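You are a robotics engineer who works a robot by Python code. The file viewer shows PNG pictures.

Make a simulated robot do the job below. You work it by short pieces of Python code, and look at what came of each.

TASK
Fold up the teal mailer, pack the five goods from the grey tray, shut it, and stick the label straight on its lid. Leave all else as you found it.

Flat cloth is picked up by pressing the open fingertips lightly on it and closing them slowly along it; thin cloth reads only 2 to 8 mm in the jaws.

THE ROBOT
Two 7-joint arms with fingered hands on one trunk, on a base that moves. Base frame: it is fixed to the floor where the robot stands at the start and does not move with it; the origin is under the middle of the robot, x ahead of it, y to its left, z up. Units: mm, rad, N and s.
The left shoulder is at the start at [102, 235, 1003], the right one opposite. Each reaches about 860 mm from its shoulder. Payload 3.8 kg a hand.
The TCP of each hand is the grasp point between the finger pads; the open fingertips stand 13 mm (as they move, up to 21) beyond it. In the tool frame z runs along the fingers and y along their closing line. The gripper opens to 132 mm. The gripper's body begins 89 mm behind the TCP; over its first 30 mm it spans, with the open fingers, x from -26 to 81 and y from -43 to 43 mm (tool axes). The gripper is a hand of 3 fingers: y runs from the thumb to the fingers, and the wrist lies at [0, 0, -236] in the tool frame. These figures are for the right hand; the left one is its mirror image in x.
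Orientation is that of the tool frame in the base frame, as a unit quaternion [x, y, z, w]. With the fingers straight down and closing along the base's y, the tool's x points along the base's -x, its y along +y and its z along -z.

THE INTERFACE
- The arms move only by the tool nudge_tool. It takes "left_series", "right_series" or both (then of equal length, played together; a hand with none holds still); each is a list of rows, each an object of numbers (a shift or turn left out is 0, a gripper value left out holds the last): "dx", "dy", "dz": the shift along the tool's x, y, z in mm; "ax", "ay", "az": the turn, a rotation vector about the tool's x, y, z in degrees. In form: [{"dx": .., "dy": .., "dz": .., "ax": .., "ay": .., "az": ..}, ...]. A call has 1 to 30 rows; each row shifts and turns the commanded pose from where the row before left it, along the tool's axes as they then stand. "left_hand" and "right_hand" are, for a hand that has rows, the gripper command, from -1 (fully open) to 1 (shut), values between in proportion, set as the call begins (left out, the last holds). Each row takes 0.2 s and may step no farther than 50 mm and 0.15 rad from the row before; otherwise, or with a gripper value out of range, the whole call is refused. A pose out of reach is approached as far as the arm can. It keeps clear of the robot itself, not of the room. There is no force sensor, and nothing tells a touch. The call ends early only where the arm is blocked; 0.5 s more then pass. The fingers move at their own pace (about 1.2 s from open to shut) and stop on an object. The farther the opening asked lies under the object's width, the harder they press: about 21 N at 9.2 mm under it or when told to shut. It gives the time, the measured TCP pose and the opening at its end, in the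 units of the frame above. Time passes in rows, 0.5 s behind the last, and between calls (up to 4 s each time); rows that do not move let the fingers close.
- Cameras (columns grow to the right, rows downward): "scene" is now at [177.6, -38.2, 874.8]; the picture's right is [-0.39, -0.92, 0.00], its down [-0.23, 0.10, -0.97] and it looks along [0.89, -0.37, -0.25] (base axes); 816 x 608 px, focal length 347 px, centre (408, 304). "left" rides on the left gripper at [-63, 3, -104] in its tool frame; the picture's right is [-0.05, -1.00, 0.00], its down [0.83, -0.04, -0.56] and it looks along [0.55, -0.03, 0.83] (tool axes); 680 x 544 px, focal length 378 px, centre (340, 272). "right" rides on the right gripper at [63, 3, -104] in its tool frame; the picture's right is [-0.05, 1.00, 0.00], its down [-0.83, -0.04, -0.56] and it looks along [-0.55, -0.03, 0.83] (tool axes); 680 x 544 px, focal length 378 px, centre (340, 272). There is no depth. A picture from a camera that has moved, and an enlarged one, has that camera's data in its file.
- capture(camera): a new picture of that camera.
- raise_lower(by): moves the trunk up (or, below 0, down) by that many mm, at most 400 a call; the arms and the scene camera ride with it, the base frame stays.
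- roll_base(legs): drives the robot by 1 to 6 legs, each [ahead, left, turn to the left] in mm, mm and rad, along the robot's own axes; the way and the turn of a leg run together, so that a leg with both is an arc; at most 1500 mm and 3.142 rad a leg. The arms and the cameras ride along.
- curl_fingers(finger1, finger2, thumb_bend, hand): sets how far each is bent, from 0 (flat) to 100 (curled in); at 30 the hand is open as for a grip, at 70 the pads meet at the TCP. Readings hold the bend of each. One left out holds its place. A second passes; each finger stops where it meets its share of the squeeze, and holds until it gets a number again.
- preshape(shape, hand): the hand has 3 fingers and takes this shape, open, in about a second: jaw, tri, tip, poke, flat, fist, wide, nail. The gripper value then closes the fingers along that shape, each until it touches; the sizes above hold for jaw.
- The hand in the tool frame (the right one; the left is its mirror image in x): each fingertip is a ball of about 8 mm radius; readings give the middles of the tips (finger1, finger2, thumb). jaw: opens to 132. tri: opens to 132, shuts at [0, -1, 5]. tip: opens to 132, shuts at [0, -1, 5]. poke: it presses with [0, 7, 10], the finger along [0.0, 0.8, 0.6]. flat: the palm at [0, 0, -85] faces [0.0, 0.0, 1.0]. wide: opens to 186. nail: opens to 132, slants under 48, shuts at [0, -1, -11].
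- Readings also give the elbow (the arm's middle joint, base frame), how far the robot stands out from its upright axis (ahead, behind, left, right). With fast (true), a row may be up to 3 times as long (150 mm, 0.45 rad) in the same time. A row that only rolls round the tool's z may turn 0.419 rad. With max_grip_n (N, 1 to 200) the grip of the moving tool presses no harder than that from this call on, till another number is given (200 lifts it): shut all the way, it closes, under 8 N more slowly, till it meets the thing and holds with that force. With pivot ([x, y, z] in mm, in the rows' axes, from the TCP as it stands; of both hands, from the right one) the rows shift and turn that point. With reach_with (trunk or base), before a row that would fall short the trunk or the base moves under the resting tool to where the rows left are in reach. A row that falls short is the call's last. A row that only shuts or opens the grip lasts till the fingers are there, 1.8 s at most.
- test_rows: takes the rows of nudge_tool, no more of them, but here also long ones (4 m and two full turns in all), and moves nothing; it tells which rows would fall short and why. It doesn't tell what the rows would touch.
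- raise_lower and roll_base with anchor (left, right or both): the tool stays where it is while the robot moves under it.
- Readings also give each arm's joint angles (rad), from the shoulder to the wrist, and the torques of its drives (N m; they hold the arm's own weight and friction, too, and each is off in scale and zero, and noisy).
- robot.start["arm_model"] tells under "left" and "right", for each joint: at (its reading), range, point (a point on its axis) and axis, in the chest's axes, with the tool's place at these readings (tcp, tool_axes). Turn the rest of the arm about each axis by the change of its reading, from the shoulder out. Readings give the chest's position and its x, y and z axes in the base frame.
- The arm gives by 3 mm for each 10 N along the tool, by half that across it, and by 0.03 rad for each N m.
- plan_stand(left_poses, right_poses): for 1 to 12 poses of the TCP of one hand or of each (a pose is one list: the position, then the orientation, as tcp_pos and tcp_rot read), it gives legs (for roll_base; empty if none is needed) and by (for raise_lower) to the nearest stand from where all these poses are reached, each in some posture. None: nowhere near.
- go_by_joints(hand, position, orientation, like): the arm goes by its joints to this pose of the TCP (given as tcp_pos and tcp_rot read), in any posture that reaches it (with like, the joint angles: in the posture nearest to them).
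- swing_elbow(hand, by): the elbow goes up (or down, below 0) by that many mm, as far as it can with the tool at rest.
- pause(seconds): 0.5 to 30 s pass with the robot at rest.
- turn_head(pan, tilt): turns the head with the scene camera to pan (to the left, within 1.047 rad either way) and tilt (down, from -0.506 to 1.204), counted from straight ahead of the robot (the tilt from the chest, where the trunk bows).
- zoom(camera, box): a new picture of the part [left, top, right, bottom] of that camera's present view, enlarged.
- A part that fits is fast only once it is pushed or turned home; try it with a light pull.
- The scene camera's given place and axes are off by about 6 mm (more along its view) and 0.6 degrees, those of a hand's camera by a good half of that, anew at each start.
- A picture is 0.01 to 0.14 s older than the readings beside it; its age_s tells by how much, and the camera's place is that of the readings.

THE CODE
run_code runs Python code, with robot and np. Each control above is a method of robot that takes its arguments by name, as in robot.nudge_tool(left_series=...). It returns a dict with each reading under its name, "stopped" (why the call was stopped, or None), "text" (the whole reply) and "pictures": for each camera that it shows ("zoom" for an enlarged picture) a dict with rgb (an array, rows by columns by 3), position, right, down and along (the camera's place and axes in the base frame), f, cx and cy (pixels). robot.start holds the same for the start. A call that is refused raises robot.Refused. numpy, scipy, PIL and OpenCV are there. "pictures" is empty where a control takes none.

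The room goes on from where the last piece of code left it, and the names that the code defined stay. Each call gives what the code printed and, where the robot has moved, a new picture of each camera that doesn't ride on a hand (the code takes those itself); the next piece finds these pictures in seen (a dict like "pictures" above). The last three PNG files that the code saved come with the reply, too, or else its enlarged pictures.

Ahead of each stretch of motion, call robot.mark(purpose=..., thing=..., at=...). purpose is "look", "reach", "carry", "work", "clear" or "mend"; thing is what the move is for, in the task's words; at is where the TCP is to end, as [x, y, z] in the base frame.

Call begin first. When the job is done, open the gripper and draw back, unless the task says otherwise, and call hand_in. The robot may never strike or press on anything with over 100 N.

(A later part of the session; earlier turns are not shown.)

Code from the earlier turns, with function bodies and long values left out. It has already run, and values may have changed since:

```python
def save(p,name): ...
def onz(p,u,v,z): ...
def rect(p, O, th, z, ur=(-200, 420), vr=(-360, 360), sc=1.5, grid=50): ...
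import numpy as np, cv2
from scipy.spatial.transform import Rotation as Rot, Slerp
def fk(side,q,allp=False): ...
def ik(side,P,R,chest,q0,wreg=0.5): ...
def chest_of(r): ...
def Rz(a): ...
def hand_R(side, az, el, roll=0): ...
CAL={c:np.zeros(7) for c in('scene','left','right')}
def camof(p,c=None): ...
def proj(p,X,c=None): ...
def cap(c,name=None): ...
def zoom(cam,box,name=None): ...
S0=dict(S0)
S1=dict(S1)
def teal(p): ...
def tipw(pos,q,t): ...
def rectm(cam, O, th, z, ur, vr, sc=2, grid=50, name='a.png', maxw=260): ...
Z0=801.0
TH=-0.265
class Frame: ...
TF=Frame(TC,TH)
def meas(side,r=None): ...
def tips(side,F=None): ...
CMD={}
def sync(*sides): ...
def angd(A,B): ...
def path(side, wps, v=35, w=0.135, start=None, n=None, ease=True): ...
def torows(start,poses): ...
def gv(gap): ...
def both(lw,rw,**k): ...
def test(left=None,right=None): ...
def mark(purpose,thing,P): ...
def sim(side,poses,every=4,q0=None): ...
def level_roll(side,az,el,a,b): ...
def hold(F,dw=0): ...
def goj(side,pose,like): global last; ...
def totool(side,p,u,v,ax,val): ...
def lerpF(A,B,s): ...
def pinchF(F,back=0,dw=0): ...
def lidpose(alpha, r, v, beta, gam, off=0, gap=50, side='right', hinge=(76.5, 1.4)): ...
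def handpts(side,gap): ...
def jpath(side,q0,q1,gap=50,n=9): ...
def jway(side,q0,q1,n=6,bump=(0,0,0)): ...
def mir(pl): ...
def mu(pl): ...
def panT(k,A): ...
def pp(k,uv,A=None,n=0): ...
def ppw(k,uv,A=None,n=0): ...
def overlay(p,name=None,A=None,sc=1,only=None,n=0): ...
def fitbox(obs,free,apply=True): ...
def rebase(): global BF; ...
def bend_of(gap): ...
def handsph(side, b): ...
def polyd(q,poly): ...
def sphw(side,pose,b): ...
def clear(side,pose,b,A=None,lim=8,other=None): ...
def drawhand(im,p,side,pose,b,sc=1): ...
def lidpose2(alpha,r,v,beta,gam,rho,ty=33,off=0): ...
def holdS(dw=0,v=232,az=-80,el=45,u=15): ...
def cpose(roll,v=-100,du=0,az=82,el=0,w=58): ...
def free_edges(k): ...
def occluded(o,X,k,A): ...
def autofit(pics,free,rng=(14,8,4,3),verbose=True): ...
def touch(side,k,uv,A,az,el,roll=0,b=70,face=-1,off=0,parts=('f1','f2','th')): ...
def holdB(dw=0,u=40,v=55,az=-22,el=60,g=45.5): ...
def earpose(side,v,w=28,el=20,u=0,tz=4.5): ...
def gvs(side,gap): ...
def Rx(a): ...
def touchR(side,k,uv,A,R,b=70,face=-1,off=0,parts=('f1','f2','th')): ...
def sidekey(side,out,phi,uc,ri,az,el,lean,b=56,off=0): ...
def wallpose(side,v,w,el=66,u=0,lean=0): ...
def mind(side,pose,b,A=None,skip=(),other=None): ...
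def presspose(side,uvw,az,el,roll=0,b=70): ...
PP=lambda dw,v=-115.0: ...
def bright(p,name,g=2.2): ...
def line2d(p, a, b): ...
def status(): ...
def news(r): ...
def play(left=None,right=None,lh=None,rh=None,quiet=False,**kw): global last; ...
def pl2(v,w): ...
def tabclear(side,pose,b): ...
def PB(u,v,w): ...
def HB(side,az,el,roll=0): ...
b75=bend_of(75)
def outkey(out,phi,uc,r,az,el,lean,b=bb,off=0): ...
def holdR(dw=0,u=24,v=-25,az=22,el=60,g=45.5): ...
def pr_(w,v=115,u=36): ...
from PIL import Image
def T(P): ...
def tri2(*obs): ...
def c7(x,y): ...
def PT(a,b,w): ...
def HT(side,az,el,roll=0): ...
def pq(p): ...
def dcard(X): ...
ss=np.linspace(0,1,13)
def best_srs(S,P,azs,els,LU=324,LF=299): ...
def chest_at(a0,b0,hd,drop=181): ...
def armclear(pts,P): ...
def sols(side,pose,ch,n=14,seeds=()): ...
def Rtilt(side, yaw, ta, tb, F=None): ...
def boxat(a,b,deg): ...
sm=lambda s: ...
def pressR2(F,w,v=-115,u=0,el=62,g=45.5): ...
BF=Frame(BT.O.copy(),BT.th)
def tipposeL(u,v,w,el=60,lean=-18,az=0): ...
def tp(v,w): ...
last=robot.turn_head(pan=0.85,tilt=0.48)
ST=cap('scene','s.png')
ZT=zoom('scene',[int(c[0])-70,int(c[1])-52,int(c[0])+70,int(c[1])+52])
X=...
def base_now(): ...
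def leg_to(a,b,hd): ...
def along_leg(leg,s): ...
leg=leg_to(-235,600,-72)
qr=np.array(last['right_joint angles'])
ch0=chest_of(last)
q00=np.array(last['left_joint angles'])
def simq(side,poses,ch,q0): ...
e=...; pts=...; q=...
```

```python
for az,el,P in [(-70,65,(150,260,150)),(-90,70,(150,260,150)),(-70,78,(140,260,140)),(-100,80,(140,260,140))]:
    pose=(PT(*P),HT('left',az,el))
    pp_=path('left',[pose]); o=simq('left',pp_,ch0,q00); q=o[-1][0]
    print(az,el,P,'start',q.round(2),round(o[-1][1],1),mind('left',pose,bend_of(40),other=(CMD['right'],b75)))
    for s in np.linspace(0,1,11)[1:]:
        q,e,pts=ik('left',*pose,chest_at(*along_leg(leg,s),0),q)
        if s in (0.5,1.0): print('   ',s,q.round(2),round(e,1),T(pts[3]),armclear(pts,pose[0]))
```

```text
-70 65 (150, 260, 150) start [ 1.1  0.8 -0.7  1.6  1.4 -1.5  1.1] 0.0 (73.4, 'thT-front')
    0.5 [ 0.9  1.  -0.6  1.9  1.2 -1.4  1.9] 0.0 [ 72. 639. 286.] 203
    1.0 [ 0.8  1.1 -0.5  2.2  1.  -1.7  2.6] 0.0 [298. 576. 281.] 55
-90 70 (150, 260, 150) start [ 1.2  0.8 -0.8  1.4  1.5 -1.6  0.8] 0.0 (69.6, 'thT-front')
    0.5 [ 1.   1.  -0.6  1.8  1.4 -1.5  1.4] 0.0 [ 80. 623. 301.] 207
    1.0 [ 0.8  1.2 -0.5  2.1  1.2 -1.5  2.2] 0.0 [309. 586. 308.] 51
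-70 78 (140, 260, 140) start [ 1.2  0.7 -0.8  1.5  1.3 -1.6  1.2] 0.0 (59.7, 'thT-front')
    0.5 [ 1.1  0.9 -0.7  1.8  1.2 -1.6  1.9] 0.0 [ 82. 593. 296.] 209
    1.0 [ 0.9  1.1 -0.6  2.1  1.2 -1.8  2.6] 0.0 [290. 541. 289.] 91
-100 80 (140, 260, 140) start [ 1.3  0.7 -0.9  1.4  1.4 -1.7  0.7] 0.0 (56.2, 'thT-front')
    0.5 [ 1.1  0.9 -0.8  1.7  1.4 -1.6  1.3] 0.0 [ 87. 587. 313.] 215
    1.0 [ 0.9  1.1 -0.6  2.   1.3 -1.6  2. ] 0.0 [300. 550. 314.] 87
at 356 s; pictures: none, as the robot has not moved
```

```python
def jac(side,q):
    P0,R0=fk(side,q); J=np.zeros((6,7))
    for i in range(7):
        d=q.copy(); d[i]+=1e-4; P1,R1=fk(side,d); J[:3,i]=(P1-P0)/1e-4/300; J[3:,i]=Rot.from_matrix(R1@R0.T).as_rotvec()/1e-4
    return J
def swing(side,pose,ch,q,zt):
    q=np.array(q,float); prev=None
    for i in range(80):
        q,e,pts=ik(side,*pose,ch,q)
        if abs(pts[3][2]-zt)<4: break
        n=np.linalg.svd(jac(side,q))[2][-1]
        qa,_,pa=ik(side,*pose,ch,q+0.06*n); qb,_,pb=ik(side,*pose,ch,q-0.06*n)
        qn,pn=(qa,pa) if abs(pa[3][2]-zt)<abs(pb[3][2]-zt) else (qb,pb)
        if abs(pn[3][2]-zt)>=abs(pts[3][2]-zt)-0.3: break
        q=qn
    return q,pts
chS=chest_at(-235,600,-72,0)
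pose0=(PT(140,260,140),HT('left',-100,80))
q,_,pts=ik('left',*pose0,chS,np.array([0.9,1.1,-0.6,2.0,1.3,-1.6,2.0]))
for zt in (1250,1330):
    q1,pts=swing('left',pose0,chS,q,zt); print(zt,q1.round(2),T(pts[3]))
    for yaw_end in (-90,90):
        W=[(PT(300,420,170),Rtilt('left',-95 if yaw_end<0 else -35,0,0)),(PT(490,600,150),Rtilt('left',-90 if yaw_end<0 else 40,0,0)),(PT(500,780,110),Rtilt('left',yaw_end,0,0)),(PT(500,900,30),Rtilt('left',yaw_end,0,0))]
        pp_=path('left',W,start=pose0,v=45); o=simq('left',pp_,chS,q1)
        print(' yaw',yaw_end,len(pp_))
        for (q_,e,pts),p in list(zip(o,pp_))[::3]+[(o[-1],pp_[-1])]: print('   ',T(p[0]),q_.round(2),round(e,1),T(pts[3]),armclear(pts,p[0]))
```

```text
1250 [ 1.5  1.4 -1.5  2.   1.6 -1.2  2.1] [303. 545. 448.]
 yaw -90 20
    [155. 275. 145.] [ 1.5  1.4 -1.5  2.1  1.6 -1.2  2.1] 0.0 [307. 562. 453.] 167
    [245. 366. 166.] [ 1.5  1.8 -1.5  2.1  1.7 -1.2  1.8] 0.0 [312. 662. 476.] 160
    [341. 456. 169.] [ 1.5  2.  -1.6  2.   1.8 -1.3  1.4] 0.0 [295. 739. 490.] 153
    [449. 543. 159.] [ 1.4  2.1 -1.7  1.7  1.9 -1.2  1. ] 0.0 [281. 769. 495.] 109
    [498. 642. 143.] [ 1.4  2.2 -1.9  1.5  2.  -1.1  0.7] 0.0 [269. 792. 498.] 96
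    [500. 774. 112.] [ 1.4  2.3 -2.2  1.4  2.2 -1.   0.3] 0.0 [246. 830. 495.] 110
    [500. 883.  45.] [ 1.2  2.1 -2.5  1.3  2.8 -0.7 -0.2] 20.6 [271. 794. 490.] 83
    [500. 900.  30.] [ 1.1  2.1 -2.5  1.3  2.8 -0.6 -0.2] 33.9 [274. 790. 490.] 75
 yaw 90 30
    [149. 269. 143.] [ 1.5  1.4 -1.5  2.   1.6 -1.2  2.1] 0.0 [305. 555. 451.] 169
    [203. 324. 158.] [ 1.5  1.6 -1.5  2.1  1.6 -1.2  2.4] 0.0 [314. 616. 467.] 158
    [257. 378. 167.] [ 1.5  1.8 -1.5  2.1  1.7 -1.3  2.5] 0.0 [311. 673. 479.] 162
    [313. 432. 170.] [ 1.5  1.9 -1.6  2.   1.8 -1.3  2.7] 0.0 [301. 720. 487.] 159
    [378. 484. 167.] [ 1.4  2.  -1.6  1.9  1.8 -1.2  2.8] 0.0 [288. 755. 493.] 139
    [443. 536. 160.] [ 1.4  2.1 -1.7  1.7  1.9 -1.2  2.9] 0.0 [282. 768. 495.] 111
    [486. 592. 151.] [ 0.9  2.1 -1.4  1.5  2.1 -1.1  3. ] 0.0 [276. 761. 516.] 103
    [500. 659. 140.] [ 0.2  2.2 -1.2  1.5  2.6 -0.9  3. ] 0.0 [266. 736. 547.] 95
    [500. 744. 121.] [ 0.3  2.2 -1.5  1.4  2.8 -0.8  3. ] 8.0 [265. 752. 541.] 108
    [501. 843.  74.] [ 1.1  2.1 -2.4  1.2  2.8 -0.8  3. ] 0.0 [272. 790. 495.] 100
    [500. 900.  30.] [ 1.1  2.1 -2.5  1.3  2.8 -0.6  2.9] 33.9 [274. 790. 490.] 75
1330 [ 2.   1.3 -2.1  2.   1.7 -0.8  2.1] [270. 525. 528.]
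 yaw -90 20
    [155. 275. 145.] [ 2.1  1.4 -2.2  2.   1.7 -0.9  2. ] 0.0 [277. 543. 529.] 239
    [245. 366. 166.] [ 2.1  1.7 -2.2  2.1  1.8 -1.1  1.8] 0.0 [301. 653. 513.] 197
    [341. 456. 169.] [ 2.1  2.  -2.2  2.   1.7 -1.3  1.4] 0.0 [297. 743. 477.] 145
    [449. 543. 159.] [ 2.1  2.1 -2.2  1.6  1.7 -1.4  1. ] 0.0 [284. 785. 457.] 109
    [498. 642. 143.] [ 2.1  2.3 -2.3  1.4  1.7 -1.4  0.8] 0.0 [267. 820. 441.] 96
    [500. 774. 112.] [ 2.   2.5 -2.3  1.3  1.7 -1.3  0.5] 0.0 [227. 873. 419.] 78
    [500. 883.  45.] [ 2.1  2.5 -2.5  1.   1.8 -1.2  0.1] 0.0 [221. 878. 388.] 36
    [500. 900.  30.] [ 2.1  2.5 -2.5  1.   1.8 -1.2  0.1] 16.0 [222. 877. 386.] 36
 yaw 90 30
    [149. 269. 143.] [ 2.1  1.3 -2.2  2.   1.7 -0.9  2.1] 0.0 [274. 535. 529.] 243
    [203. 324. 158.] [ 2.1  1.5 -2.2  2.1  1.7 -1.   2.3] 0.0 [292. 600. 528.] 219
    [257. 378. 167.] [ 2.2  1.7 -2.3  2.1  1.8 -1.1  2.5] 0.0 [301. 664. 512.] 194
    [313. 432. 170.] [ 2.2  1.9 -2.3  2.   1.7 -1.3  2.7] 0.0 [300. 719. 487.] 160
    [378. 484. 167.] [ 2.2  2.1 -2.3  1.9  1.7 -1.4  2.8] 0.0 [292. 764. 464.] 129
    [443. 536. 160.] [ 2.1  2.2 -2.3  1.7  1.7 -1.4  2.9] 0.0 [285. 784. 454.] 111
    [486. 592. 151.] [ 0.9  2.1 -1.4  1.5  2.1 -1.1  3. ] 0.0 [276. 761. 516.] 103
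    [500. 659. 140.] [ 0.2  2.2 -1.2  1.5  2.6 -0.9  3. ] 0.0 [266. 736. 547.] 95
    [500. 744. 121.] [ 0.3  2.2 -1.5  1.4  2.8 -0.8  3. ] 8.0 [265. 752. 541.] 108
    [501. 843.  74.] [ 1.1  2.1 -2.4  1.2  2.8 -0.8  3. ] 0.0 [272. 790. 495.] 100
    [500. 900.  30.] [ 1.1  2.1 -2.5  1.3  2.8 -0.6  2.9] 33.9 [274. 790. 490.] 75
at 356 s; pictures: none, as the robot has not moved
```

```python
mark('reach','the five goods in the grey tray',pose0[0])
play(left=path('left',[pose0],v=30))
last=robot.preshape(shape='jaw',hand='left')
leg=leg_to(-235,600,-72); l1=[0.75*x for x in leg]
print(np.round(along_leg(leg,0.75)))
last=robot.roll_base(legs=[l1],anchor='left'); print(last['stopped']); sync()
print(base_now(),last['stands out'],T(last['left_elbow']),np.round(last['left_joint angles'],2)); status()
pl=cap('left','l.png'); pr=cap('right','r.png')
```

```text
left tcp [-35.9  17.3 139.2] meas-cmd [ 0.2  0.2 -0.8] [-0.3 -0.  -0.3] gap 40.3 q [1.29, 0.72, -0.88, 1.37, 1.44, -1.65, 0.66] tq [16.6, 6.6, 5.4, 1.5, 0.2, 0.0, 0.1]
   tips [[-5.2, 16.7, 136.4], [-14.9, 38.7, 131.7], [-62.7, 5.0, 135.1]]
right tcp [ -38.4 -189.2  168.6] meas-cmd [ 1.8  1.8 -1.4] [ 0.2 -0.1 -0.2] gap 75.0 q [0.66, 0.38, -0.42, 2.34, 0.6, -1.8, 1.92] tq [9.6, 1.7, 2.8, 3.2, -0.2, 0.6, 0.0]
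   tips [[8.3, -189.4, 171.8], [3.1, -207.8, 156.7], [-82.9, -173.6, 165.9]]
[-329.  508.  -54.]
None
(np.float64(-315.903093227905), np.float64(508.09849998700207), np.float64(-55.51961034817677)) [547.0, 280.0, 547.0, 395.0] [207. 580. 320.] [ 1.   1.1 -0.7  1.8  1.4 -1.6  1.7]
left tcp [-29.8  10.9 140.5] meas-cmd [0. 0. 0.] [0. 0. 0.] gap 131.6 q [1.04, 1.07, -0.74, 1.84, 1.38, -1.59, 1.66] tq [12.5, 8.2, 5.8, 1.0, -0.0, 0.1, 0.1]
   tips [[43.2, 26.9, 137.1], [34.6, 49.5, 133.7], [-98.4, -18.5, 136.5]]
right tcp [-186.4 -221.4  168.7] meas-cmd [0. 0. 0.] [0. 0. 0.] gap 75.0 q [0.66, 0.38, -0.42, 2.34, 0.6, -1.8, 1.92] tq [10.0, 1.5, 2.9, 3.0, -0.2, 0.6, 0.0]
   tips [[-160.0, -259.9, 171.8], [-178.1, -266.1, 156.6], [-198.9, -175.9, 166.2]]
at 369 s; pictures: scene, l.png, r.png
```

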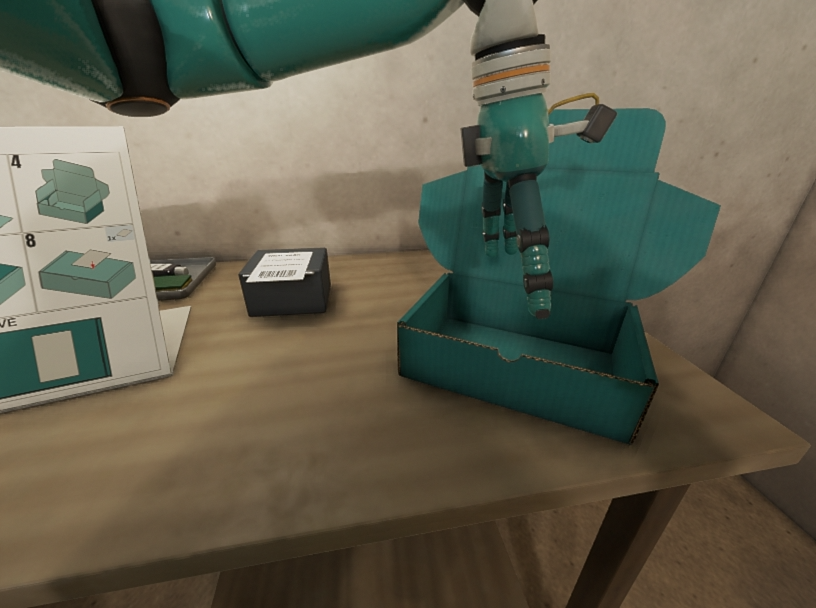

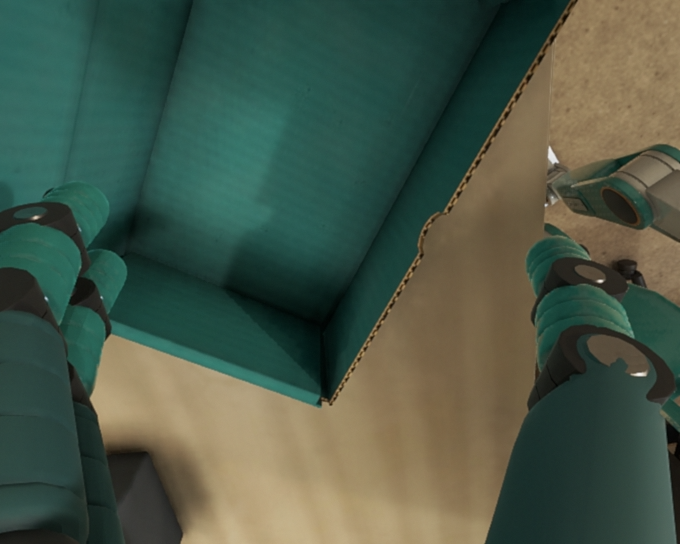

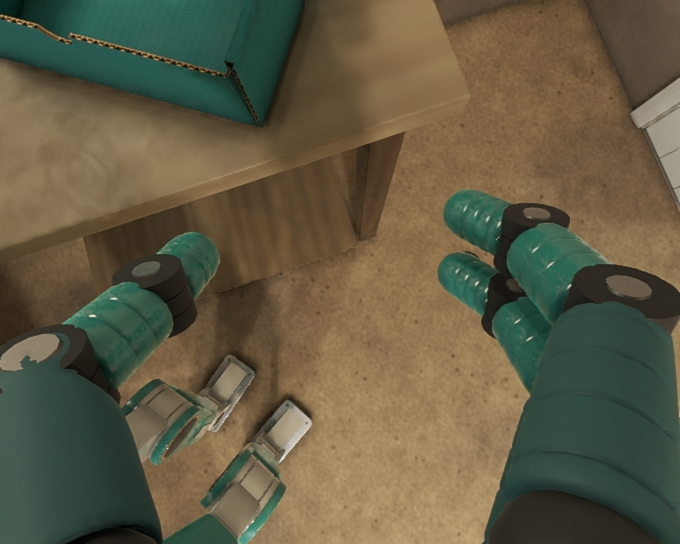

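```python
ps=cap('scene'); autofit([ps],['du','dv','dth'],rng=(8,5,3)); overlay(ps,'b.png')
print([T(onz(ps,x,y,Z0)).tolist() for x,y in [(809,449),(400,510),(0,567),(172,376)]])
z1=zoom('left',[520,120,680,480]); bright(z1,'a.png')
a0,b0,h0=base_now(); Rb=Rz(np.radians(h0))
for z_ in (400,500,600,700,800):
    print(z_,[proj(pl,PT(*(np.array([a0,b0,z_-801])+Rb@np.array([x,y,0])))).round(0).tolist() for x,y in [(0,170),(100,100),(200,100)]])
```

```text
du=0.1(0.3) dv=-0.7(0.2) dth=-0.1(0.1) n 115 med 0.48
[[-3.0, 7.0, 0.0], [4.0, 391.0, 0.0], [11.0, 666.0, 0.0], [211.0, 636.0, 0.0]]
400 [[521.0, 299.0], [525.0, 240.0], [494.0, 201.0]]
500 [[548.0, 326.0], [554.0, 261.0], [521.0, 216.0]]
600 [[584.0, 363.0], [595.0, 289.0], [557.0, 237.0]]
700 [[633.0, 413.0], [653.0, 329.0], [610.0, 268.0]]
800 [[708.0, 489.0], [743.0, 393.0], [697.0, 319.0]]
at 369 s; pictures: b.png, a.png
```

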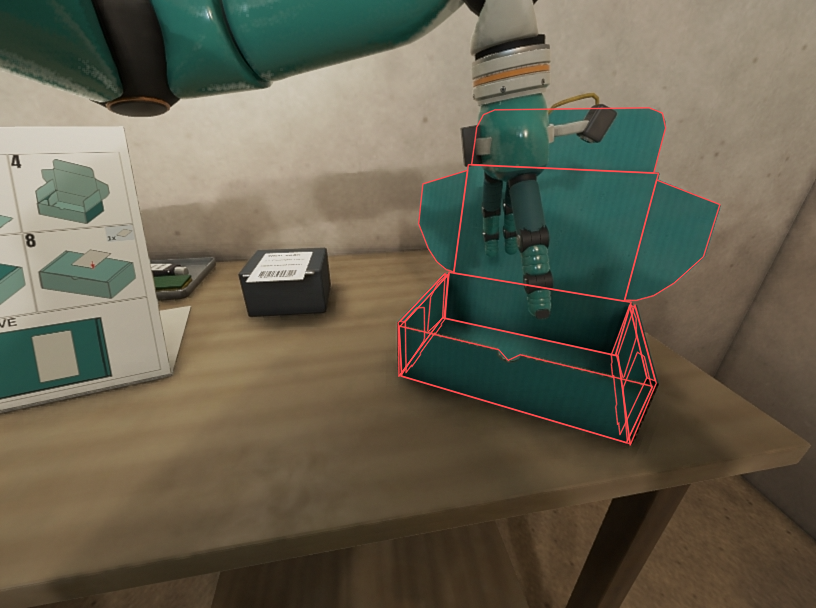

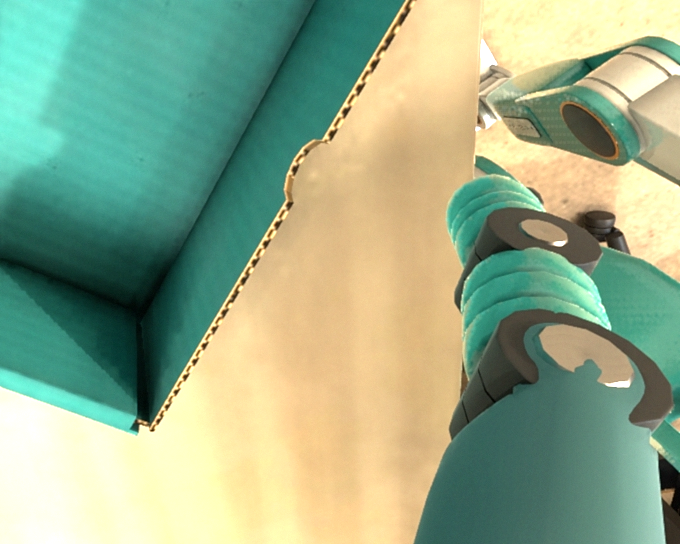

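```python
rebase()
leg=leg_to(-236,600,-72); print(leg)
last=robot.roll_base(legs=[leg],anchor='left'); print(last['stopped']); sync()
print(base_now(),last['stands out'],T(last['left_elbow']),np.round(last['left_joint angles'],2)); status()
pl=cap('left','l.png')
chS=chest_of(last); print('shoulder',T(chS[0]+chS[1]@np.array([0,235,0])))
```

```text
[-47.26570541361362, 112.68991496553498, -0.2876370614359173]
stopped in leg 1: the robot was blocked (the scanner: something stands in the base's way); the commanded pose is now the measured one
(np.float64(-252.78610090921515), np.float64(588.2264931020329), np.float64(-69.09871009277728)) [517.0, 280.0, 563.0, 395.0] [285. 557. 323.] [ 1.   1.1 -0.7  1.9  1.4 -1.6  1.9]
left tcp [-28.   14.4 138.1] meas-cmd [0. 0. 0.] [0. 0. 0.] gap 131.6 q [0.98, 1.13, -0.71, 1.94, 1.36, -1.59, 1.92] tq [12.1, 8.6, 5.6, 1.0, -0.0, 0.1, 0.1]
   tips [[44.9, 31.0, 134.7], [36.1, 53.5, 131.3], [-96.3, -15.6, 134.1]]
right tcp [-228.7 -199.9  169. ] meas-cmd [0. 0. 0.] [0. 0. 0.] gap 75.0 q [0.66, 0.38, -0.42, 2.34, 0.6, -1.8, 1.92] tq [10.3, 1.4, 2.7, 3.1, -0.2, 0.6, 0.0]
   tips [[-211.9, -243.4, 172.1], [-231.0, -245.2, 156.9], [-230.4, -152.7, 166.5]]
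shoulder [-37. 688. 382.]
at 374 s; pictures: scene, l.png
```

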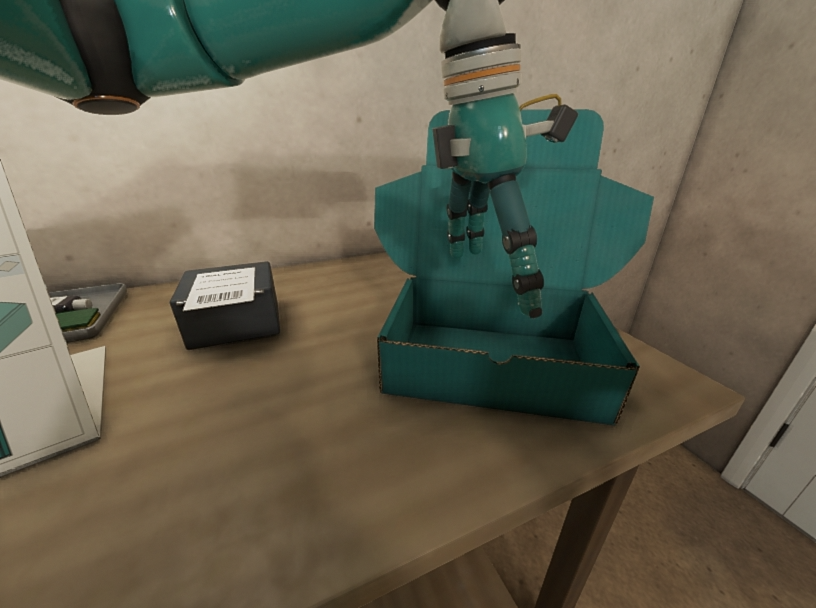

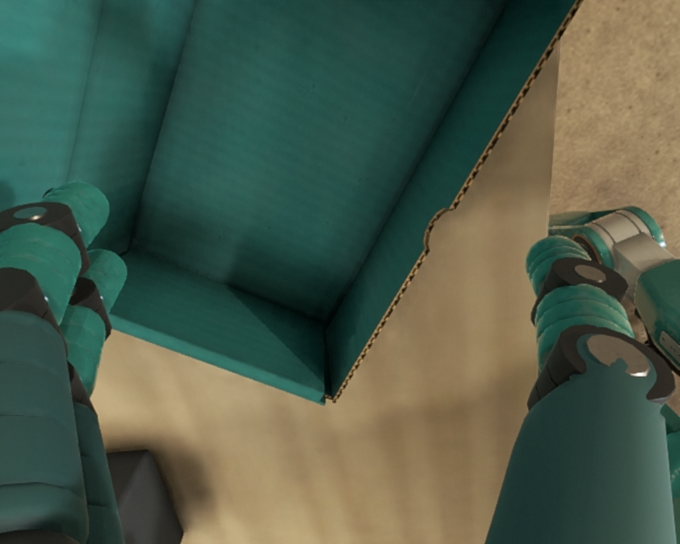

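```python
def envclear(side,pose,b,pts):
    W,r,nm=sphw(side,pose,b); X=TF.inv(W)
    dc=(dcard(X)-r).min(); dw=(640-X[:,0]-r).min()
    dd=(np.linalg.norm(np.maximum(0,np.maximum(np.array([310,455,-50])-X,X-np.array([460,590,85]))),axis=1)-r).min()
    Xp=TF.inv(pts); S,E,J6,J7=Xp[1],Xp[3],Xp[5],Xp[6]; Pt=TF.inv(pose[0])
    X1=S+ss[:,None]*(E-S); X2=E+ss[:,None]*(J6-E); X3=J6+ss[:7,None]*(Pt-J6)
    ra=np.array([52,50,44,40,38,37,36,35,35,35,38,44,46])
    da=min((dcard(X1)-50).min(),(dcard(X2)-ra).min(),(dcard(X3)-46).min())
    return dict(hand_card=round(dc),arm_card=round(da),wall=round(min(dw,(640-X3[:,0]-46).min())),disp=round(dd))
def ptsq(side,q,ch):
    P_,R_=fk(side,q); pose=(ch[1]@P_+ch[0],ch[1]@R_); return pose,ik(side,*pose,ch,q)[2]
qn=np.array(last['left_joint angles'])
view=(PT(500,730,175),Rtilt('left',-90,0,5))
for seed in ([0.3,2.1,-1.6,1.5,-0.3,0.7,2.7],[0.9,2.1,-2.0,1.5,-0.3,0.7,2.7],[-0.2,2.1,-1.2,1.5,0,0.9,2.8]):
    qv,e,pts=ik('left',*view,chS,np.array(seed)); print(qv.round(2),e,T(pts[3]),envclear('left',view,30,pts))
qv,e,pts=ik('left',*view,chS,np.array([0.3,2.1,-1.6,1.5,-0.3,0.7,2.7]))
for s in np.linspace(0,1,11):
    pose,pts=ptsq('left',qn+(qv-qn)*s,chS)
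    print(round(s,1),T(pose[0]),(TF.R.T@pose[1][:,2]).round(1),T(pts[3]),envclear('left',pose,30,pts),mind('left',pose,30))
```

```text
[-0.6  2.4 -0.9  1.3  0.2  0.9  3. ] 0.006577796816531399 [244. 660. 558.] {'hand_card': 94, 'arm_card': 108, 'wall': 58, 'disp': 156}
[-0.6  2.4 -0.9  1.3  0.2  0.9  3. ] 0.009720739639315749 [244. 660. 558.] {'hand_card': 94, 'arm_card': 108, 'wall': 58, 'disp': 156}
[-0.6  2.4 -0.9  1.3  0.2  0.9  3. ] 0.0029893820802498927 [244. 660. 558.] {'hand_card': 94, 'arm_card': 108, 'wall': 58, 'disp': 156}
0.0 [145. 254. 139.] [-0.  -0.2 -1. ] [284. 558. 322.] {'hand_card': 376, 'arm_card': 94, 'wall': 412, 'disp': 221} (46.9, 'f1T-lid')
0.1 [228. 259.  89.] [ 0.  -0.3 -1. ] [296. 610. 322.] {'hand_card': 329, 'arm_card': 51, 'wall': 329, 'disp': 165} (-9.5, 'f1M-lid')
0.2 [318. 289.  52.] [ 0.2 -0.3 -0.9] [301. 659. 334.] {'hand_card': 260, 'arm_card': 36, 'wall': 240, 'disp': 105} (-6.4, 'cam-dustL')
0.3 [404. 339.  32.] [ 0.3 -0.4 -0.9] [301. 700. 356.] {'hand_card': 188, 'arm_card': 44, 'wall': 157, 'disp': 43} (26.6, 'cam-dustL')
0.4 [475. 399.  30.] [ 0.4 -0.4 -0.8] [297. 731. 385.] {'hand_card': 119, 'arm_card': 34, 'wall': 89, 'disp': 2} (111.2, 'cam-dustL')
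0.5 [525. 461.  42.] [ 0.5 -0.4 -0.8] [289. 750. 420.] {'hand_card': 61, 'arm_card': 16, 'wall': 40, 'disp': -12} (184.0, 'cam-dustL')
0.6 [553. 520.  62.] [ 0.5 -0.4 -0.8] [280. 755. 457.] {'hand_card': 30, 'arm_card': 19, 'wall': 11, 'disp': 8} (240.8, 'thM-dustL')
0.7 [561. 574.  83.] [ 0.4 -0.4 -0.8] [271. 748. 492.] {'hand_card': 53, 'arm_card': 49, 'wall': 2, 'disp': 18} (288.6, 'thM-dustL')
0.8 [551. 627. 107.] [ 0.3 -0.3 -0.9] [261. 729. 523.] {'hand_card': 91, 'arm_card': 85, 'wall': 9, 'disp': 26} (325.3, 'cam-dustL')
0.9 [529. 680. 135.] [ 0.2 -0.2 -1. ] [252. 698. 545.] {'hand_card': 109, 'arm_card': 107, 'wall': 29, 'disp': 86} (350.9, 'cam-dustL')
1.0 [500. 730. 175.] [ 0.   0.1 -1. ] [244. 660. 558.] {'hand_card': 94, 'arm_card': 108, 'wall': 58, 'disp': 156} (367.6, 'cam-dustL')
at 374 s; pictures: none, as the robot has not moved
```

```python
view=(PT(505,720,175),Rtilt('left',-90,0,8))
for zt in (1240,1270):
    q1,pts=swing('left',CMD['left'],chS,qn,zt); print(zt,q1.round(2),T(pts[3]))
    W=[(PT(230,400,185),Rtilt('left',-97,0,-3)),(PT(440,560,190),Rtilt('left',-92,0,4)),view]
    pp_=path('left',W,v=45); o=simq('left',pp_,chS,q1)
    for (q_,e,pts),p in list(zip(o,pp_))[::3]+[(o[-1],pp_[-1])]: print('   ',T(p[0]),q_.round(2),round(e,1),T(pts[3]),envclear('left',p,30,pts),mind('left',p,30)[0])
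    for nm,P,tb in [('sponge',(470,745,14),0),('bottle',(525,765,15),5),('tan',(465,860,14),10),('blue',(510,890,16),15),('far',(520,990,16),25)]:
        g=(PT(*P),Rtilt('left',-90,0,tb)); p2=path('left',[(g[0]+[0,0,70],g[1]),g],start=view,v=30); o2=simq('left',p2,chS,o[-1][0]); q_,e,pts=o2[-1]
        print('  ',nm,q_.round(2),round(e,1),T(pts[3]),envclear('left',g,48,pts))
```

```text
1240 [ 1.5  1.3 -1.4  1.9  1.6 -1.2  2. ] [286. 552. 436.]
    [153. 273. 146.] [ 1.5  1.4 -1.4  2.   1.6 -1.2  2. ] 0.0 [290. 571. 443.] {'hand_card': 360, 'arm_card': 162, 'wall': 404, 'disp': 202} 53.2
    [216. 384. 183.] [ 1.5  1.8 -1.4  2.2  1.7 -1.3  1.8] 0.0 [291. 683. 478.] {'hand_card': 263, 'arm_card': 168, 'wall': 341, 'disp': 110} 73.6
    [316. 466. 188.] [ 1.4  2.  -1.5  2.   1.8 -1.3  1.4] 0.0 [270. 755. 492.] {'hand_card': 167, 'arm_card': 167, 'wall': 241, 'disp': 91} 138.3
    [425. 544. 190.] [ 1.4  2.  -1.6  1.7  1.9 -1.4  1. ] 0.0 [263. 771. 495.] {'hand_card': 112, 'arm_card': 111, 'wall': 132, 'disp': 93} 196.6
    [487. 653. 183.] [ 1.3  2.1 -1.7  1.4  1.9 -1.3  0.7] 0.0 [252. 791. 499.] {'hand_card': 74, 'arm_card': 94, 'wall': 70, 'disp': 105} 295.5
    [505. 720. 175.] [ 1.3  2.1 -1.8  1.3  2.  -1.3  0.6] 0.0 [245. 802. 501.] {'hand_card': 96, 'arm_card': 109, 'wall': 53, 'disp': 148} 353.9
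   sponge [ 1.3  2.  -2.4  1.4  2.5 -0.7  0.2] 0.0 [270. 771. 471.] {'hand_card': 84, 'arm_card': 52, 'wall': 108, 'disp': 84}
   bottle [ 1.   1.8 -2.2  1.   2.7 -0.8  0.1] 0.0 [291. 732. 437.] {'hand_card': 137, 'arm_card': 66, 'wall': 54, 'disp': 107}
   tan [ 1.2  2.  -2.5  1.3  2.6 -0.6  0.1] 0.0 [270. 774. 469.] {'hand_card': 94, 'arm_card': 56, 'wall': 113, 'disp': 159}
   blue [ 0.7  1.8 -2.2  1.   2.8 -0.8 -0.1] 0.0 [288. 751. 429.] {'hand_card': 139, 'arm_card': 62, 'wall': 68, 'disp': 183}
   far [ 0.   1.6 -1.6  0.7  2.7 -0.8 -0.1] 0.0 [281. 785. 376.] {'hand_card': 162, 'arm_card': 34, 'wall': 58, 'disp': 263}
1270 [ 1.7  1.3 -1.7  1.9  1.6 -1.1  2. ] [278. 546. 469.]
    [153. 273. 146.] [ 1.7  1.4 -1.7  2.   1.6 -1.1  2. ] 0.0 [282. 565. 475.] {'hand_card': 360, 'arm_card': 194, 'wall': 404, 'disp': 202} 53.2
    [216. 384. 183.] [ 1.8  1.8 -1.7  2.2  1.7 -1.2  1.8] 0.0 [288. 681. 491.] {'hand_card': 263, 'arm_card': 182, 'wall': 341, 'disp': 110} 73.6
    [316. 466. 188.] [ 1.7  2.  -1.7  2.   1.8 -1.3  1.4] 0.0 [271. 756. 488.] {'hand_card': 167, 'arm_card': 167, 'wall': 241, 'disp': 91} 138.3
    [425. 544. 190.] [ 1.7  2.  -1.8  1.7  1.8 -1.4  1.1] 0.0 [264. 774. 487.] {'hand_card': 112, 'arm_card': 111, 'wall': 132, 'disp': 93} 196.6
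    [487. 653. 183.] [ 1.6  2.1 -1.9  1.4  1.9 -1.4  0.7] 0.0 [252. 798. 486.] {'hand_card': 74, 'arm_card': 94, 'wall': 70, 'disp': 105} 295.5
    [505. 720. 175.] [ 1.6  2.2 -2.   1.3  1.9 -1.3  0.6] 0.0 [244. 812. 486.] {'hand_card': 96, 'arm_card': 109, 'wall': 53, 'disp': 148} 353.9
   sponge [ 1.5  2.  -2.5  1.4  2.5 -0.7  0.2] 0.0 [269. 774. 470.] {'hand_card': 84, 'arm_card': 52, 'wall': 108, 'disp': 84}
   bottle [ 1.2  1.8 -2.5  1.   2.8 -0.8  0. ] 0.0 [293. 722. 438.] {'hand_card': 137, 'arm_card': 66, 'wall': 54, 'disp': 107}
   tan [ 1.2  2.  -2.5  1.3  2.6 -0.6  0.1] 0.0 [270. 774. 469.] {'hand_card': 94, 'arm_card': 56, 'wall': 113, 'disp': 159}
   blue [ 0.7  1.8 -2.2  1.   2.8 -0.8 -0.1] 0.0 [288. 751. 429.] {'hand_card': 139, 'arm_card': 62, 'wall': 68, 'disp': 183}
   far [ 3.   2.5 -2.5  0.3  0.8 -1.2 -0.1] 2.6 [246. 794. 316.] {'hand_card': 162, 'arm_card': -11, 'wall': 58, 'disp': 263}
at 374 s; pictures: none, as the robot has not moved
```

```python
mark('reach','the five goods in the grey tray',view[0])
last=robot.swing_elbow(hand='left',by=115); print(last['stopped'],T(last['left_elbow']),np.round(last['left_joint angles'],2))
W=[(PT(230,400,185),Rtilt('left',-97,0,-3)),(PT(440,560,190),Rtilt('left',-92,0,4)),view]
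pp_=path('left',W,v=42); o=simq('left',pp_,chest_of(last),last['left_joint angles'])
mc=min(envclear('left',p,30,x[2])['arm_card'] for x,p in zip(o,pp_)); print('min clearance',mc,o[-1][0].round(2))
if mc>60 and T(last['left_elbow'])[2]>410:
    play(left=pp_); print(T(last['left_elbow']))
V1=cap('left','l.png')
```

```text
None [288. 555. 432.] [ 1.5  1.3 -1.4  2.   1.6 -1.2  2. ]
min clearance 94 [ 1.3  2.1 -1.8  1.3  2.  -1.3  0.5]
left tcp [  7.5 603.6 175.1] meas-cmd [-0.   0.2  0.1] [-0.3 -0.1 -0.3] gap 131.6 q [1.21, 2.15, -1.73, 1.32, 2.03, -1.25, 0.52] tq [1.1, 9.6, 4.6, -2.4, -0.2, -0.1, 0.1]
   tips [[75.1, 634.9, 167.9], [62.3, 655.3, 172.0], [-54.7, 562.4, 171.0]]
right tcp [-228.7 -200.   168.9] meas-cmd [ 0.  -0.1 -0.1] [0. 0. 0.] gap 75.0 q [0.66, 0.38, -0.42, 2.34, 0.6, -1.81, 1.92] tq [10.6, 1.5, 2.8, 3.3, -0.2, 0.6, 0.0]
   tips [[-211.9, -243.6, 172.0], [-231.0, -245.4, 156.8], [-230.4, -152.9, 166.4]]
[243. 799. 507.]
at 379 s; pictures: scene, l.png
```

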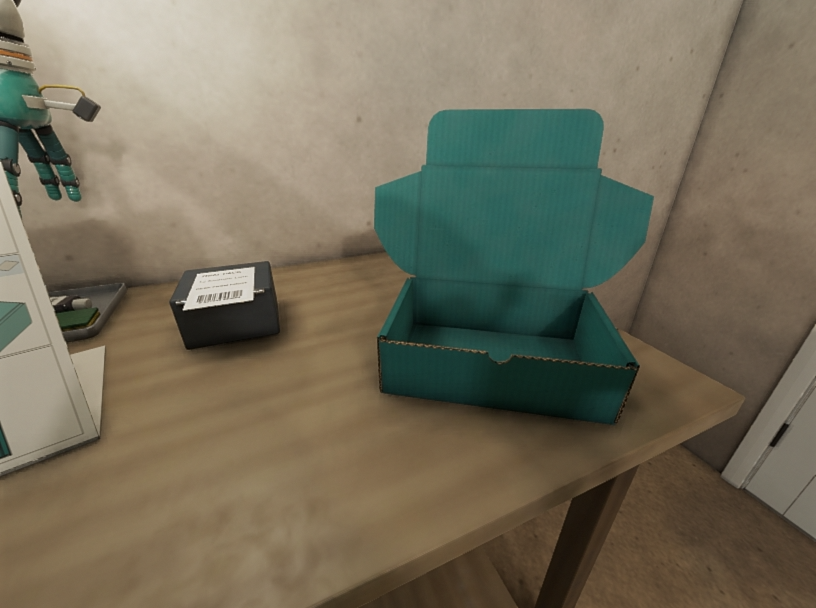

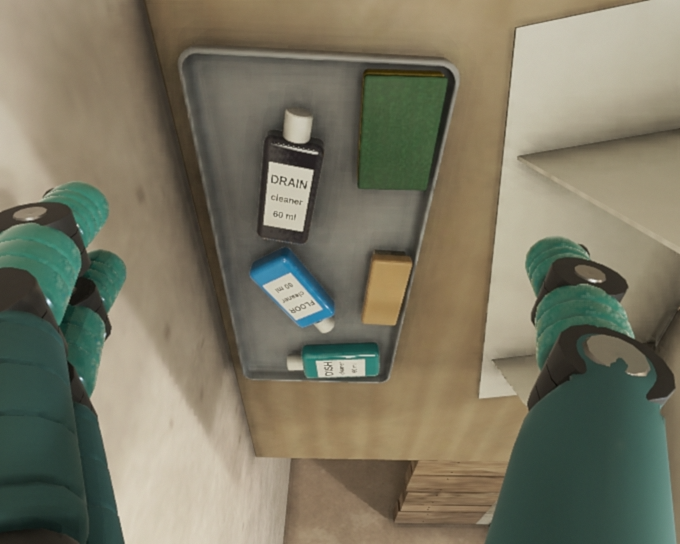

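```python
Z1=zoom('left',[165,35,475,283]); Z2=zoom('left',[220,220,440,396])
save(Z1,'a.png'); save(Z2,'b.png')
im=rect(V1,TF.O,TH,Z0+20,ur=(380,640),vr=(660,1060),sc=3,grid=20); Image.fromarray(im).save('c.png'); print(CAL)
```

```text
{'scene': array([-9.3,  0.3, -3.1,  0. ,  0. ,  0. , -0. ]), 'left': array([ 3.8,  1.2,  5.2,  0. ,  0. ,  0. , -0. ]), 'right': array([ 1.9, -0.7, -1.3,  0. ,  0. , -0. ,  0. ])}
at 379 s; pictures: a.png, b.png, c.png
```

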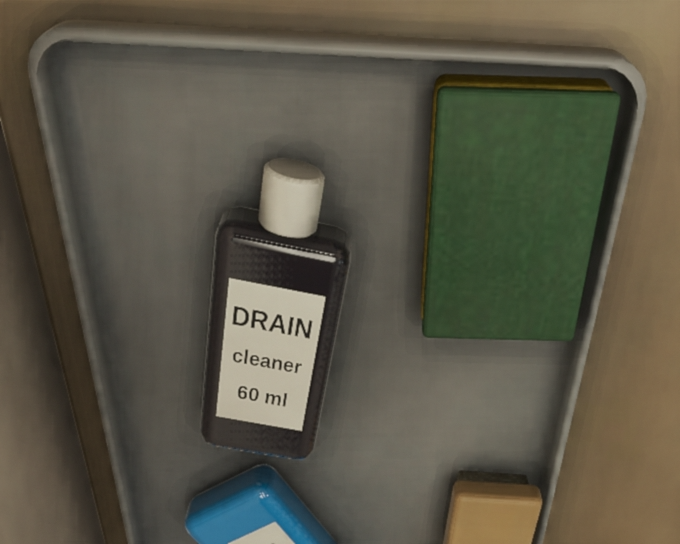

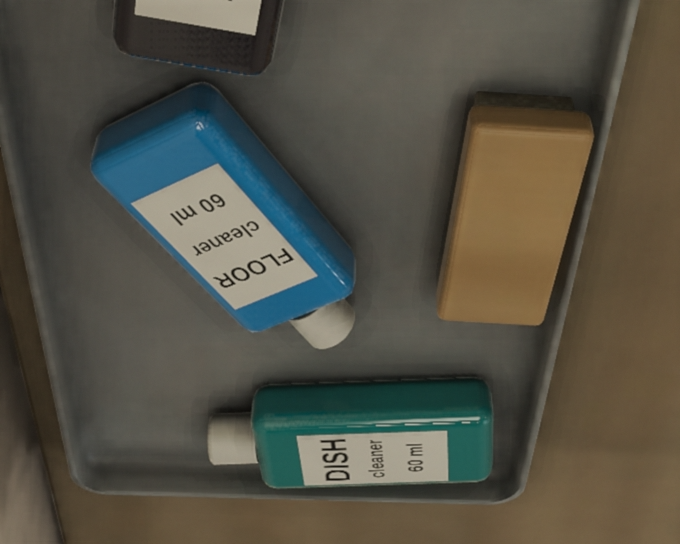

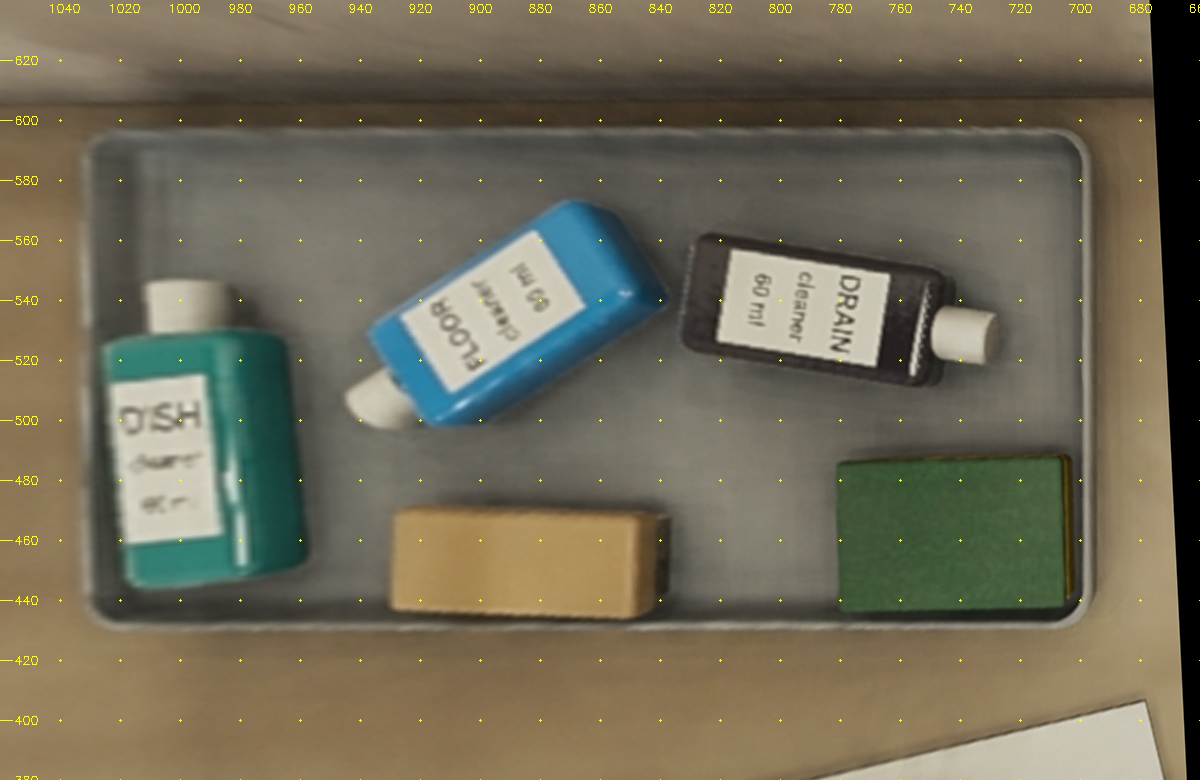

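```python
for n,a,b_ in [('sp FR',(619,91),(560,391)),('sp BR',(439,88),(626,364)),('sp BL',(423,336),(488,330)),('sp FL',(574,340),(423,357)),('rim FR',(638,66),(553,402)),('rim BR',(40,35),(776,327)),('drain label FR',(326,295),(566,318)),('drain label FL',(303,431),(487,294)),('drain label BL',(216,416),(528,285)),('drain label BR',(229,278),(606,308)),('cap end',(293,170),(634,350))]:
    X,e=tri2((Z1,*a),(ZT,*b_)); print(n,TF.inv(X).round(1),e)
print(T(camof(V1)[0]))
ps=cap('scene'); ZT2=zoom('scene',[40,270,140,345]); bright(ZT2,'a.png')
```

```text
sp FR [438.8 704.5  20.5] [0.1, 0.1]
sp BR [487.4 706.3  21.7] [0.7, 0.7]
sp BL [485.5 781.3  21.8] [1.3, 1.3]
sp FL [436.4 779.1  20.5] [0.6, 0.6]
rim FR [433.  700.8  17.1] [2.2, 2.2]
rim BR [592.4 699.2  19.7] [0.7, 0.7]
drain label FR [518.  764.7  25.4] [0.6, 0.6]
drain label FL [525.8 817.4  25.2] [0.1, 0.1]
drain label BL [555.6 814.8  24.1] [1.6, 1.6]
drain label BR [547.3 762.3  24.6] [0.9, 0.9]
cap end [527.9 731.7  14.9] [0.4, 0.4]
[506. 647. 266.]
at 379 s; pictures: a.png
```

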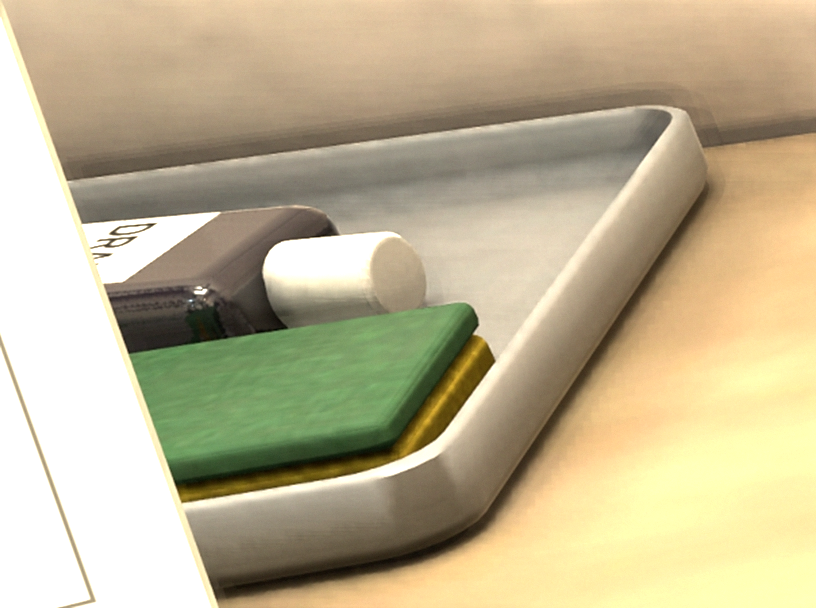

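```python
for gap in (33,41,52):
    S_,nm=handsph('left',[bend_of(gap)]*3)
    print(gap,[(round(z0),round(max((abs(s[1])+s[3]) for s,n in zip(S_,nm) if abs(s[2]-z0)<6 and n[:2] in('f1','th')),0)) for z0 in (5,-5,-15,-25,-35,-45,-55,-65)])
for u,v,yaw in [(27,52,-90),(-30,52,-90),(8,62,0),(8,62,180),(8,-62,180),(0,0,180)]:
    p=(PB(u,v,19),Rtilt('left',yaw,0,0,BF)); q_,e,pts=ik('left',*p,chS,np.array([1.5,1.3,-1.4,2.,1.6,-1.2,2.+np.radians(((yaw-35+100+180)%360)-180)]))
    print(u,v,yaw,mind('left',p,bend_of(52),skip=('base',)),q_.round(2),round(e,1))
def top(p,pts,z): return np.array([TF.inv(onz(p,x,y,Z0+z))[:2] for x,y in pts])
dl=top(Z1,[(326,295),(303,431),(216,416),(229,278)],25); print('drain',dl.round(1),dl.mean(0))
fl=top(Z2,[(132,203),(217,164),(317,275),(236,308)],25); print('floor',fl.round(1),fl.mean(0))
di=top(Z2,[(297,435),(447,431),(449,483),(304,487)],25); print('dish',di.round(1),di.mean(0))
for z_ in (26,30): print('brush',z_,top(Z2,[(471,126),(590,129),(543,324),(438,318)],z_).round(1))
print('rim',top(Z2,[(75,487),(300,497),(520,497),(560,340),(625,50)],18).round(1))
```

```text
33 [(5, np.float64(35.0)), (-5, np.float64(38.0)), (-15, np.float64(42.0)), (-25, np.float64(53.0)), (-35, np.float64(58.0)), (-45, np.float64(64.0)), (-55, np.float64(60.0)), (-65, np.float64(55.0))]
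41 [(5, np.float64(39.0)), (-5, np.float64(41.0)), (-15, np.float64(45.0)), (-25, np.float64(50.0)), (-35, np.float64(60.0)), (-45, np.float64(65.0)), (-55, np.float64(61.0)), (-65, np.float64(56.0))]
52 [(5, np.float64(42.0)), (-5, np.float64(46.0)), (-15, np.float64(49.0)), (-25, np.float64(54.0)), (-35, np.float64(62.0)), (-45, np.float64(67.0)), (-55, np.float64(62.0)), (-65, np.float64(57.0))]
27 52 -90 (-1.2, 'f1P-back') [ 1.3  1.1 -1.5  1.6  1.6 -1.2  1.3] 0.0
-30 52 -90 (-11.2, 'thP-front') [ 1.3  1.2 -1.5  1.8  1.5 -1.1  1.5] 0.0
8 62 0 (-8.2, 'f1P-inL') [ 1.3  1.2 -1.5  1.7  1.5 -1.1  3. ] 0.0
8 62 180 (-11.2, 'thP-inL') [ 1.3  1.2 -1.5  1.7  1.5 -1.1 -0.2] 0.0
8 -62 180 (-8.5, 'f2P-inR') [ 1.4  0.8 -1.5  1.3  1.6 -1.2 -0.2] 0.0
0 0 180 (45.0, 'cam-front') [ 1.4  1.  -1.5  1.6  1.5 -1.2 -0.1] 0.0
drain [[517.8 765.4]
 [525.8 817.5]
 [556.  812.5]
 [547.6 761.2]] [536.8 789.2]
floor [[562.1 876.9]
 [537.5 861. ]
 [509.2 904.1]
 [533.9 920.1]] [535.7 890.5]
dish [[ 514.7  984.8]
 [ 463.2  980. ]
 [ 459.6 1011.3]
 [ 512.  1016.3]] [487.4 998.1]
brush 26 [[469.3 843.4]
 [437.5 842.9]
 [438.6 921.9]
 [471.5 920.6]]
brush 30 [[469.9 840.1]
 [438.6 839.6]
 [439.7 917.3]
 [472.  916.1]]
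rim [[ 597.6 1031.1]
 [ 513.6 1033.8]
 [ 430.7 1029.8]
 [ 429.6  938.6]
 [ 430.7  822.5]]
at 379 s; pictures: none, as the robot has not moved
```

```python
def chk(P,b,box=False,skip=()):
    o=simq('left',P,chest_of(last),last['left_joint angles'])
    C=[envclear('left',p,b,x[2]) for x,p in zip(o,P)]; m={k:min(c[k] for c in C) for k in C[0]}
    m['err']=round(max(x[1] for x in o),1); m['q']=o[-1][0].round(2).tolist(); m['j5max']=round(max(x[0][4] for x in o),2); m['j3min']=round(min(x[0][2] for x in o),2)
    if box: m['box']=min(mind('left',p,b,skip=skip) for p in P)
    print(len(P),m); return m
def gpose(a,b,w,yaw,tilt):
    # tips' middle at (a,b,w); hand tilted about its closing line, fingers pointing away from the camera side
    R=TF.R@hand_R('left',yaw,90+tilt); return PT(a,b,w)-R@[0,0,4.5],R
g=gpose(536.4,787,15,-99,8); print(TF.R.T@g[1])
pre=(g[0]+[0,0,55],g[1])
P=path('left',[pre,(g[0]+[0,0,22],g[1],0.5),g],v=22)
m=chk(P,bend_of(58))
```

```text
[[ 0.2  1.   0. ]
 [ 1.  -0.2  0.1]
 [ 0.1  0.  -1. ]]
74 {'hand_card': 107, 'arm_card': 67, 'wall': 44, 'disp': 115, 'err': np.float64(0.0), 'q': [0.93, 1.79, -2.17, 0.99, 2.71, -0.82, -0.09], 'j5max': np.float64(2.71), 'j3min': np.float64(-2.17)}
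at 379 s; pictures: none, as the robot has not moved
```

```python
P=path('left',[pre,(g[0]+[0,0,22],g[1],16),(g[0],g[1],8)],v=24)
m=chk(P,bend_of(58))
mark('reach','DRAIN cleaner bottle',g[0])
play(left=P,lh=gv(58),max_grip_n=200,quiet=True)
def stT():
    P_,R_=meas('left'); print('tcp',TF.inv(P_).round(1),'meas-cmd',(TF.inv(P_)-TF.inv(CMD['left'][0])).round(1),'gap',last['left_finger_gap'],'elbow',T(last['left_elbow']),'q',np.round(last['left_joint angles'],2).tolist(),'tips',tips('left',TF).round(1).tolist())
stT(); pl=cap('left','l.png')
```

```text
11 {'hand_card': 110, 'arm_card': 67, 'wall': 44, 'disp': 115, 'err': np.float64(0.0), 'q': [0.94, 1.79, -2.17, 0.99, 2.71, -0.82, -0.09], 'j5max': np.float64(2.71), 'j3min': np.float64(-2.17)}
tcp [538.1 785.8  21.2] meas-cmd [ 1.8 -0.6  1.7] gap 56.5 elbow [290. 737. 429.] q [0.85, 1.79, -2.06, 0.98, 2.68, -0.83, -0.08] tips [[573.4, 769.0, 14.6], [576.5, 792.3, 16.9], [500.3, 792.0, 17.7]]
at 382 s; pictures: scene, l.png
```

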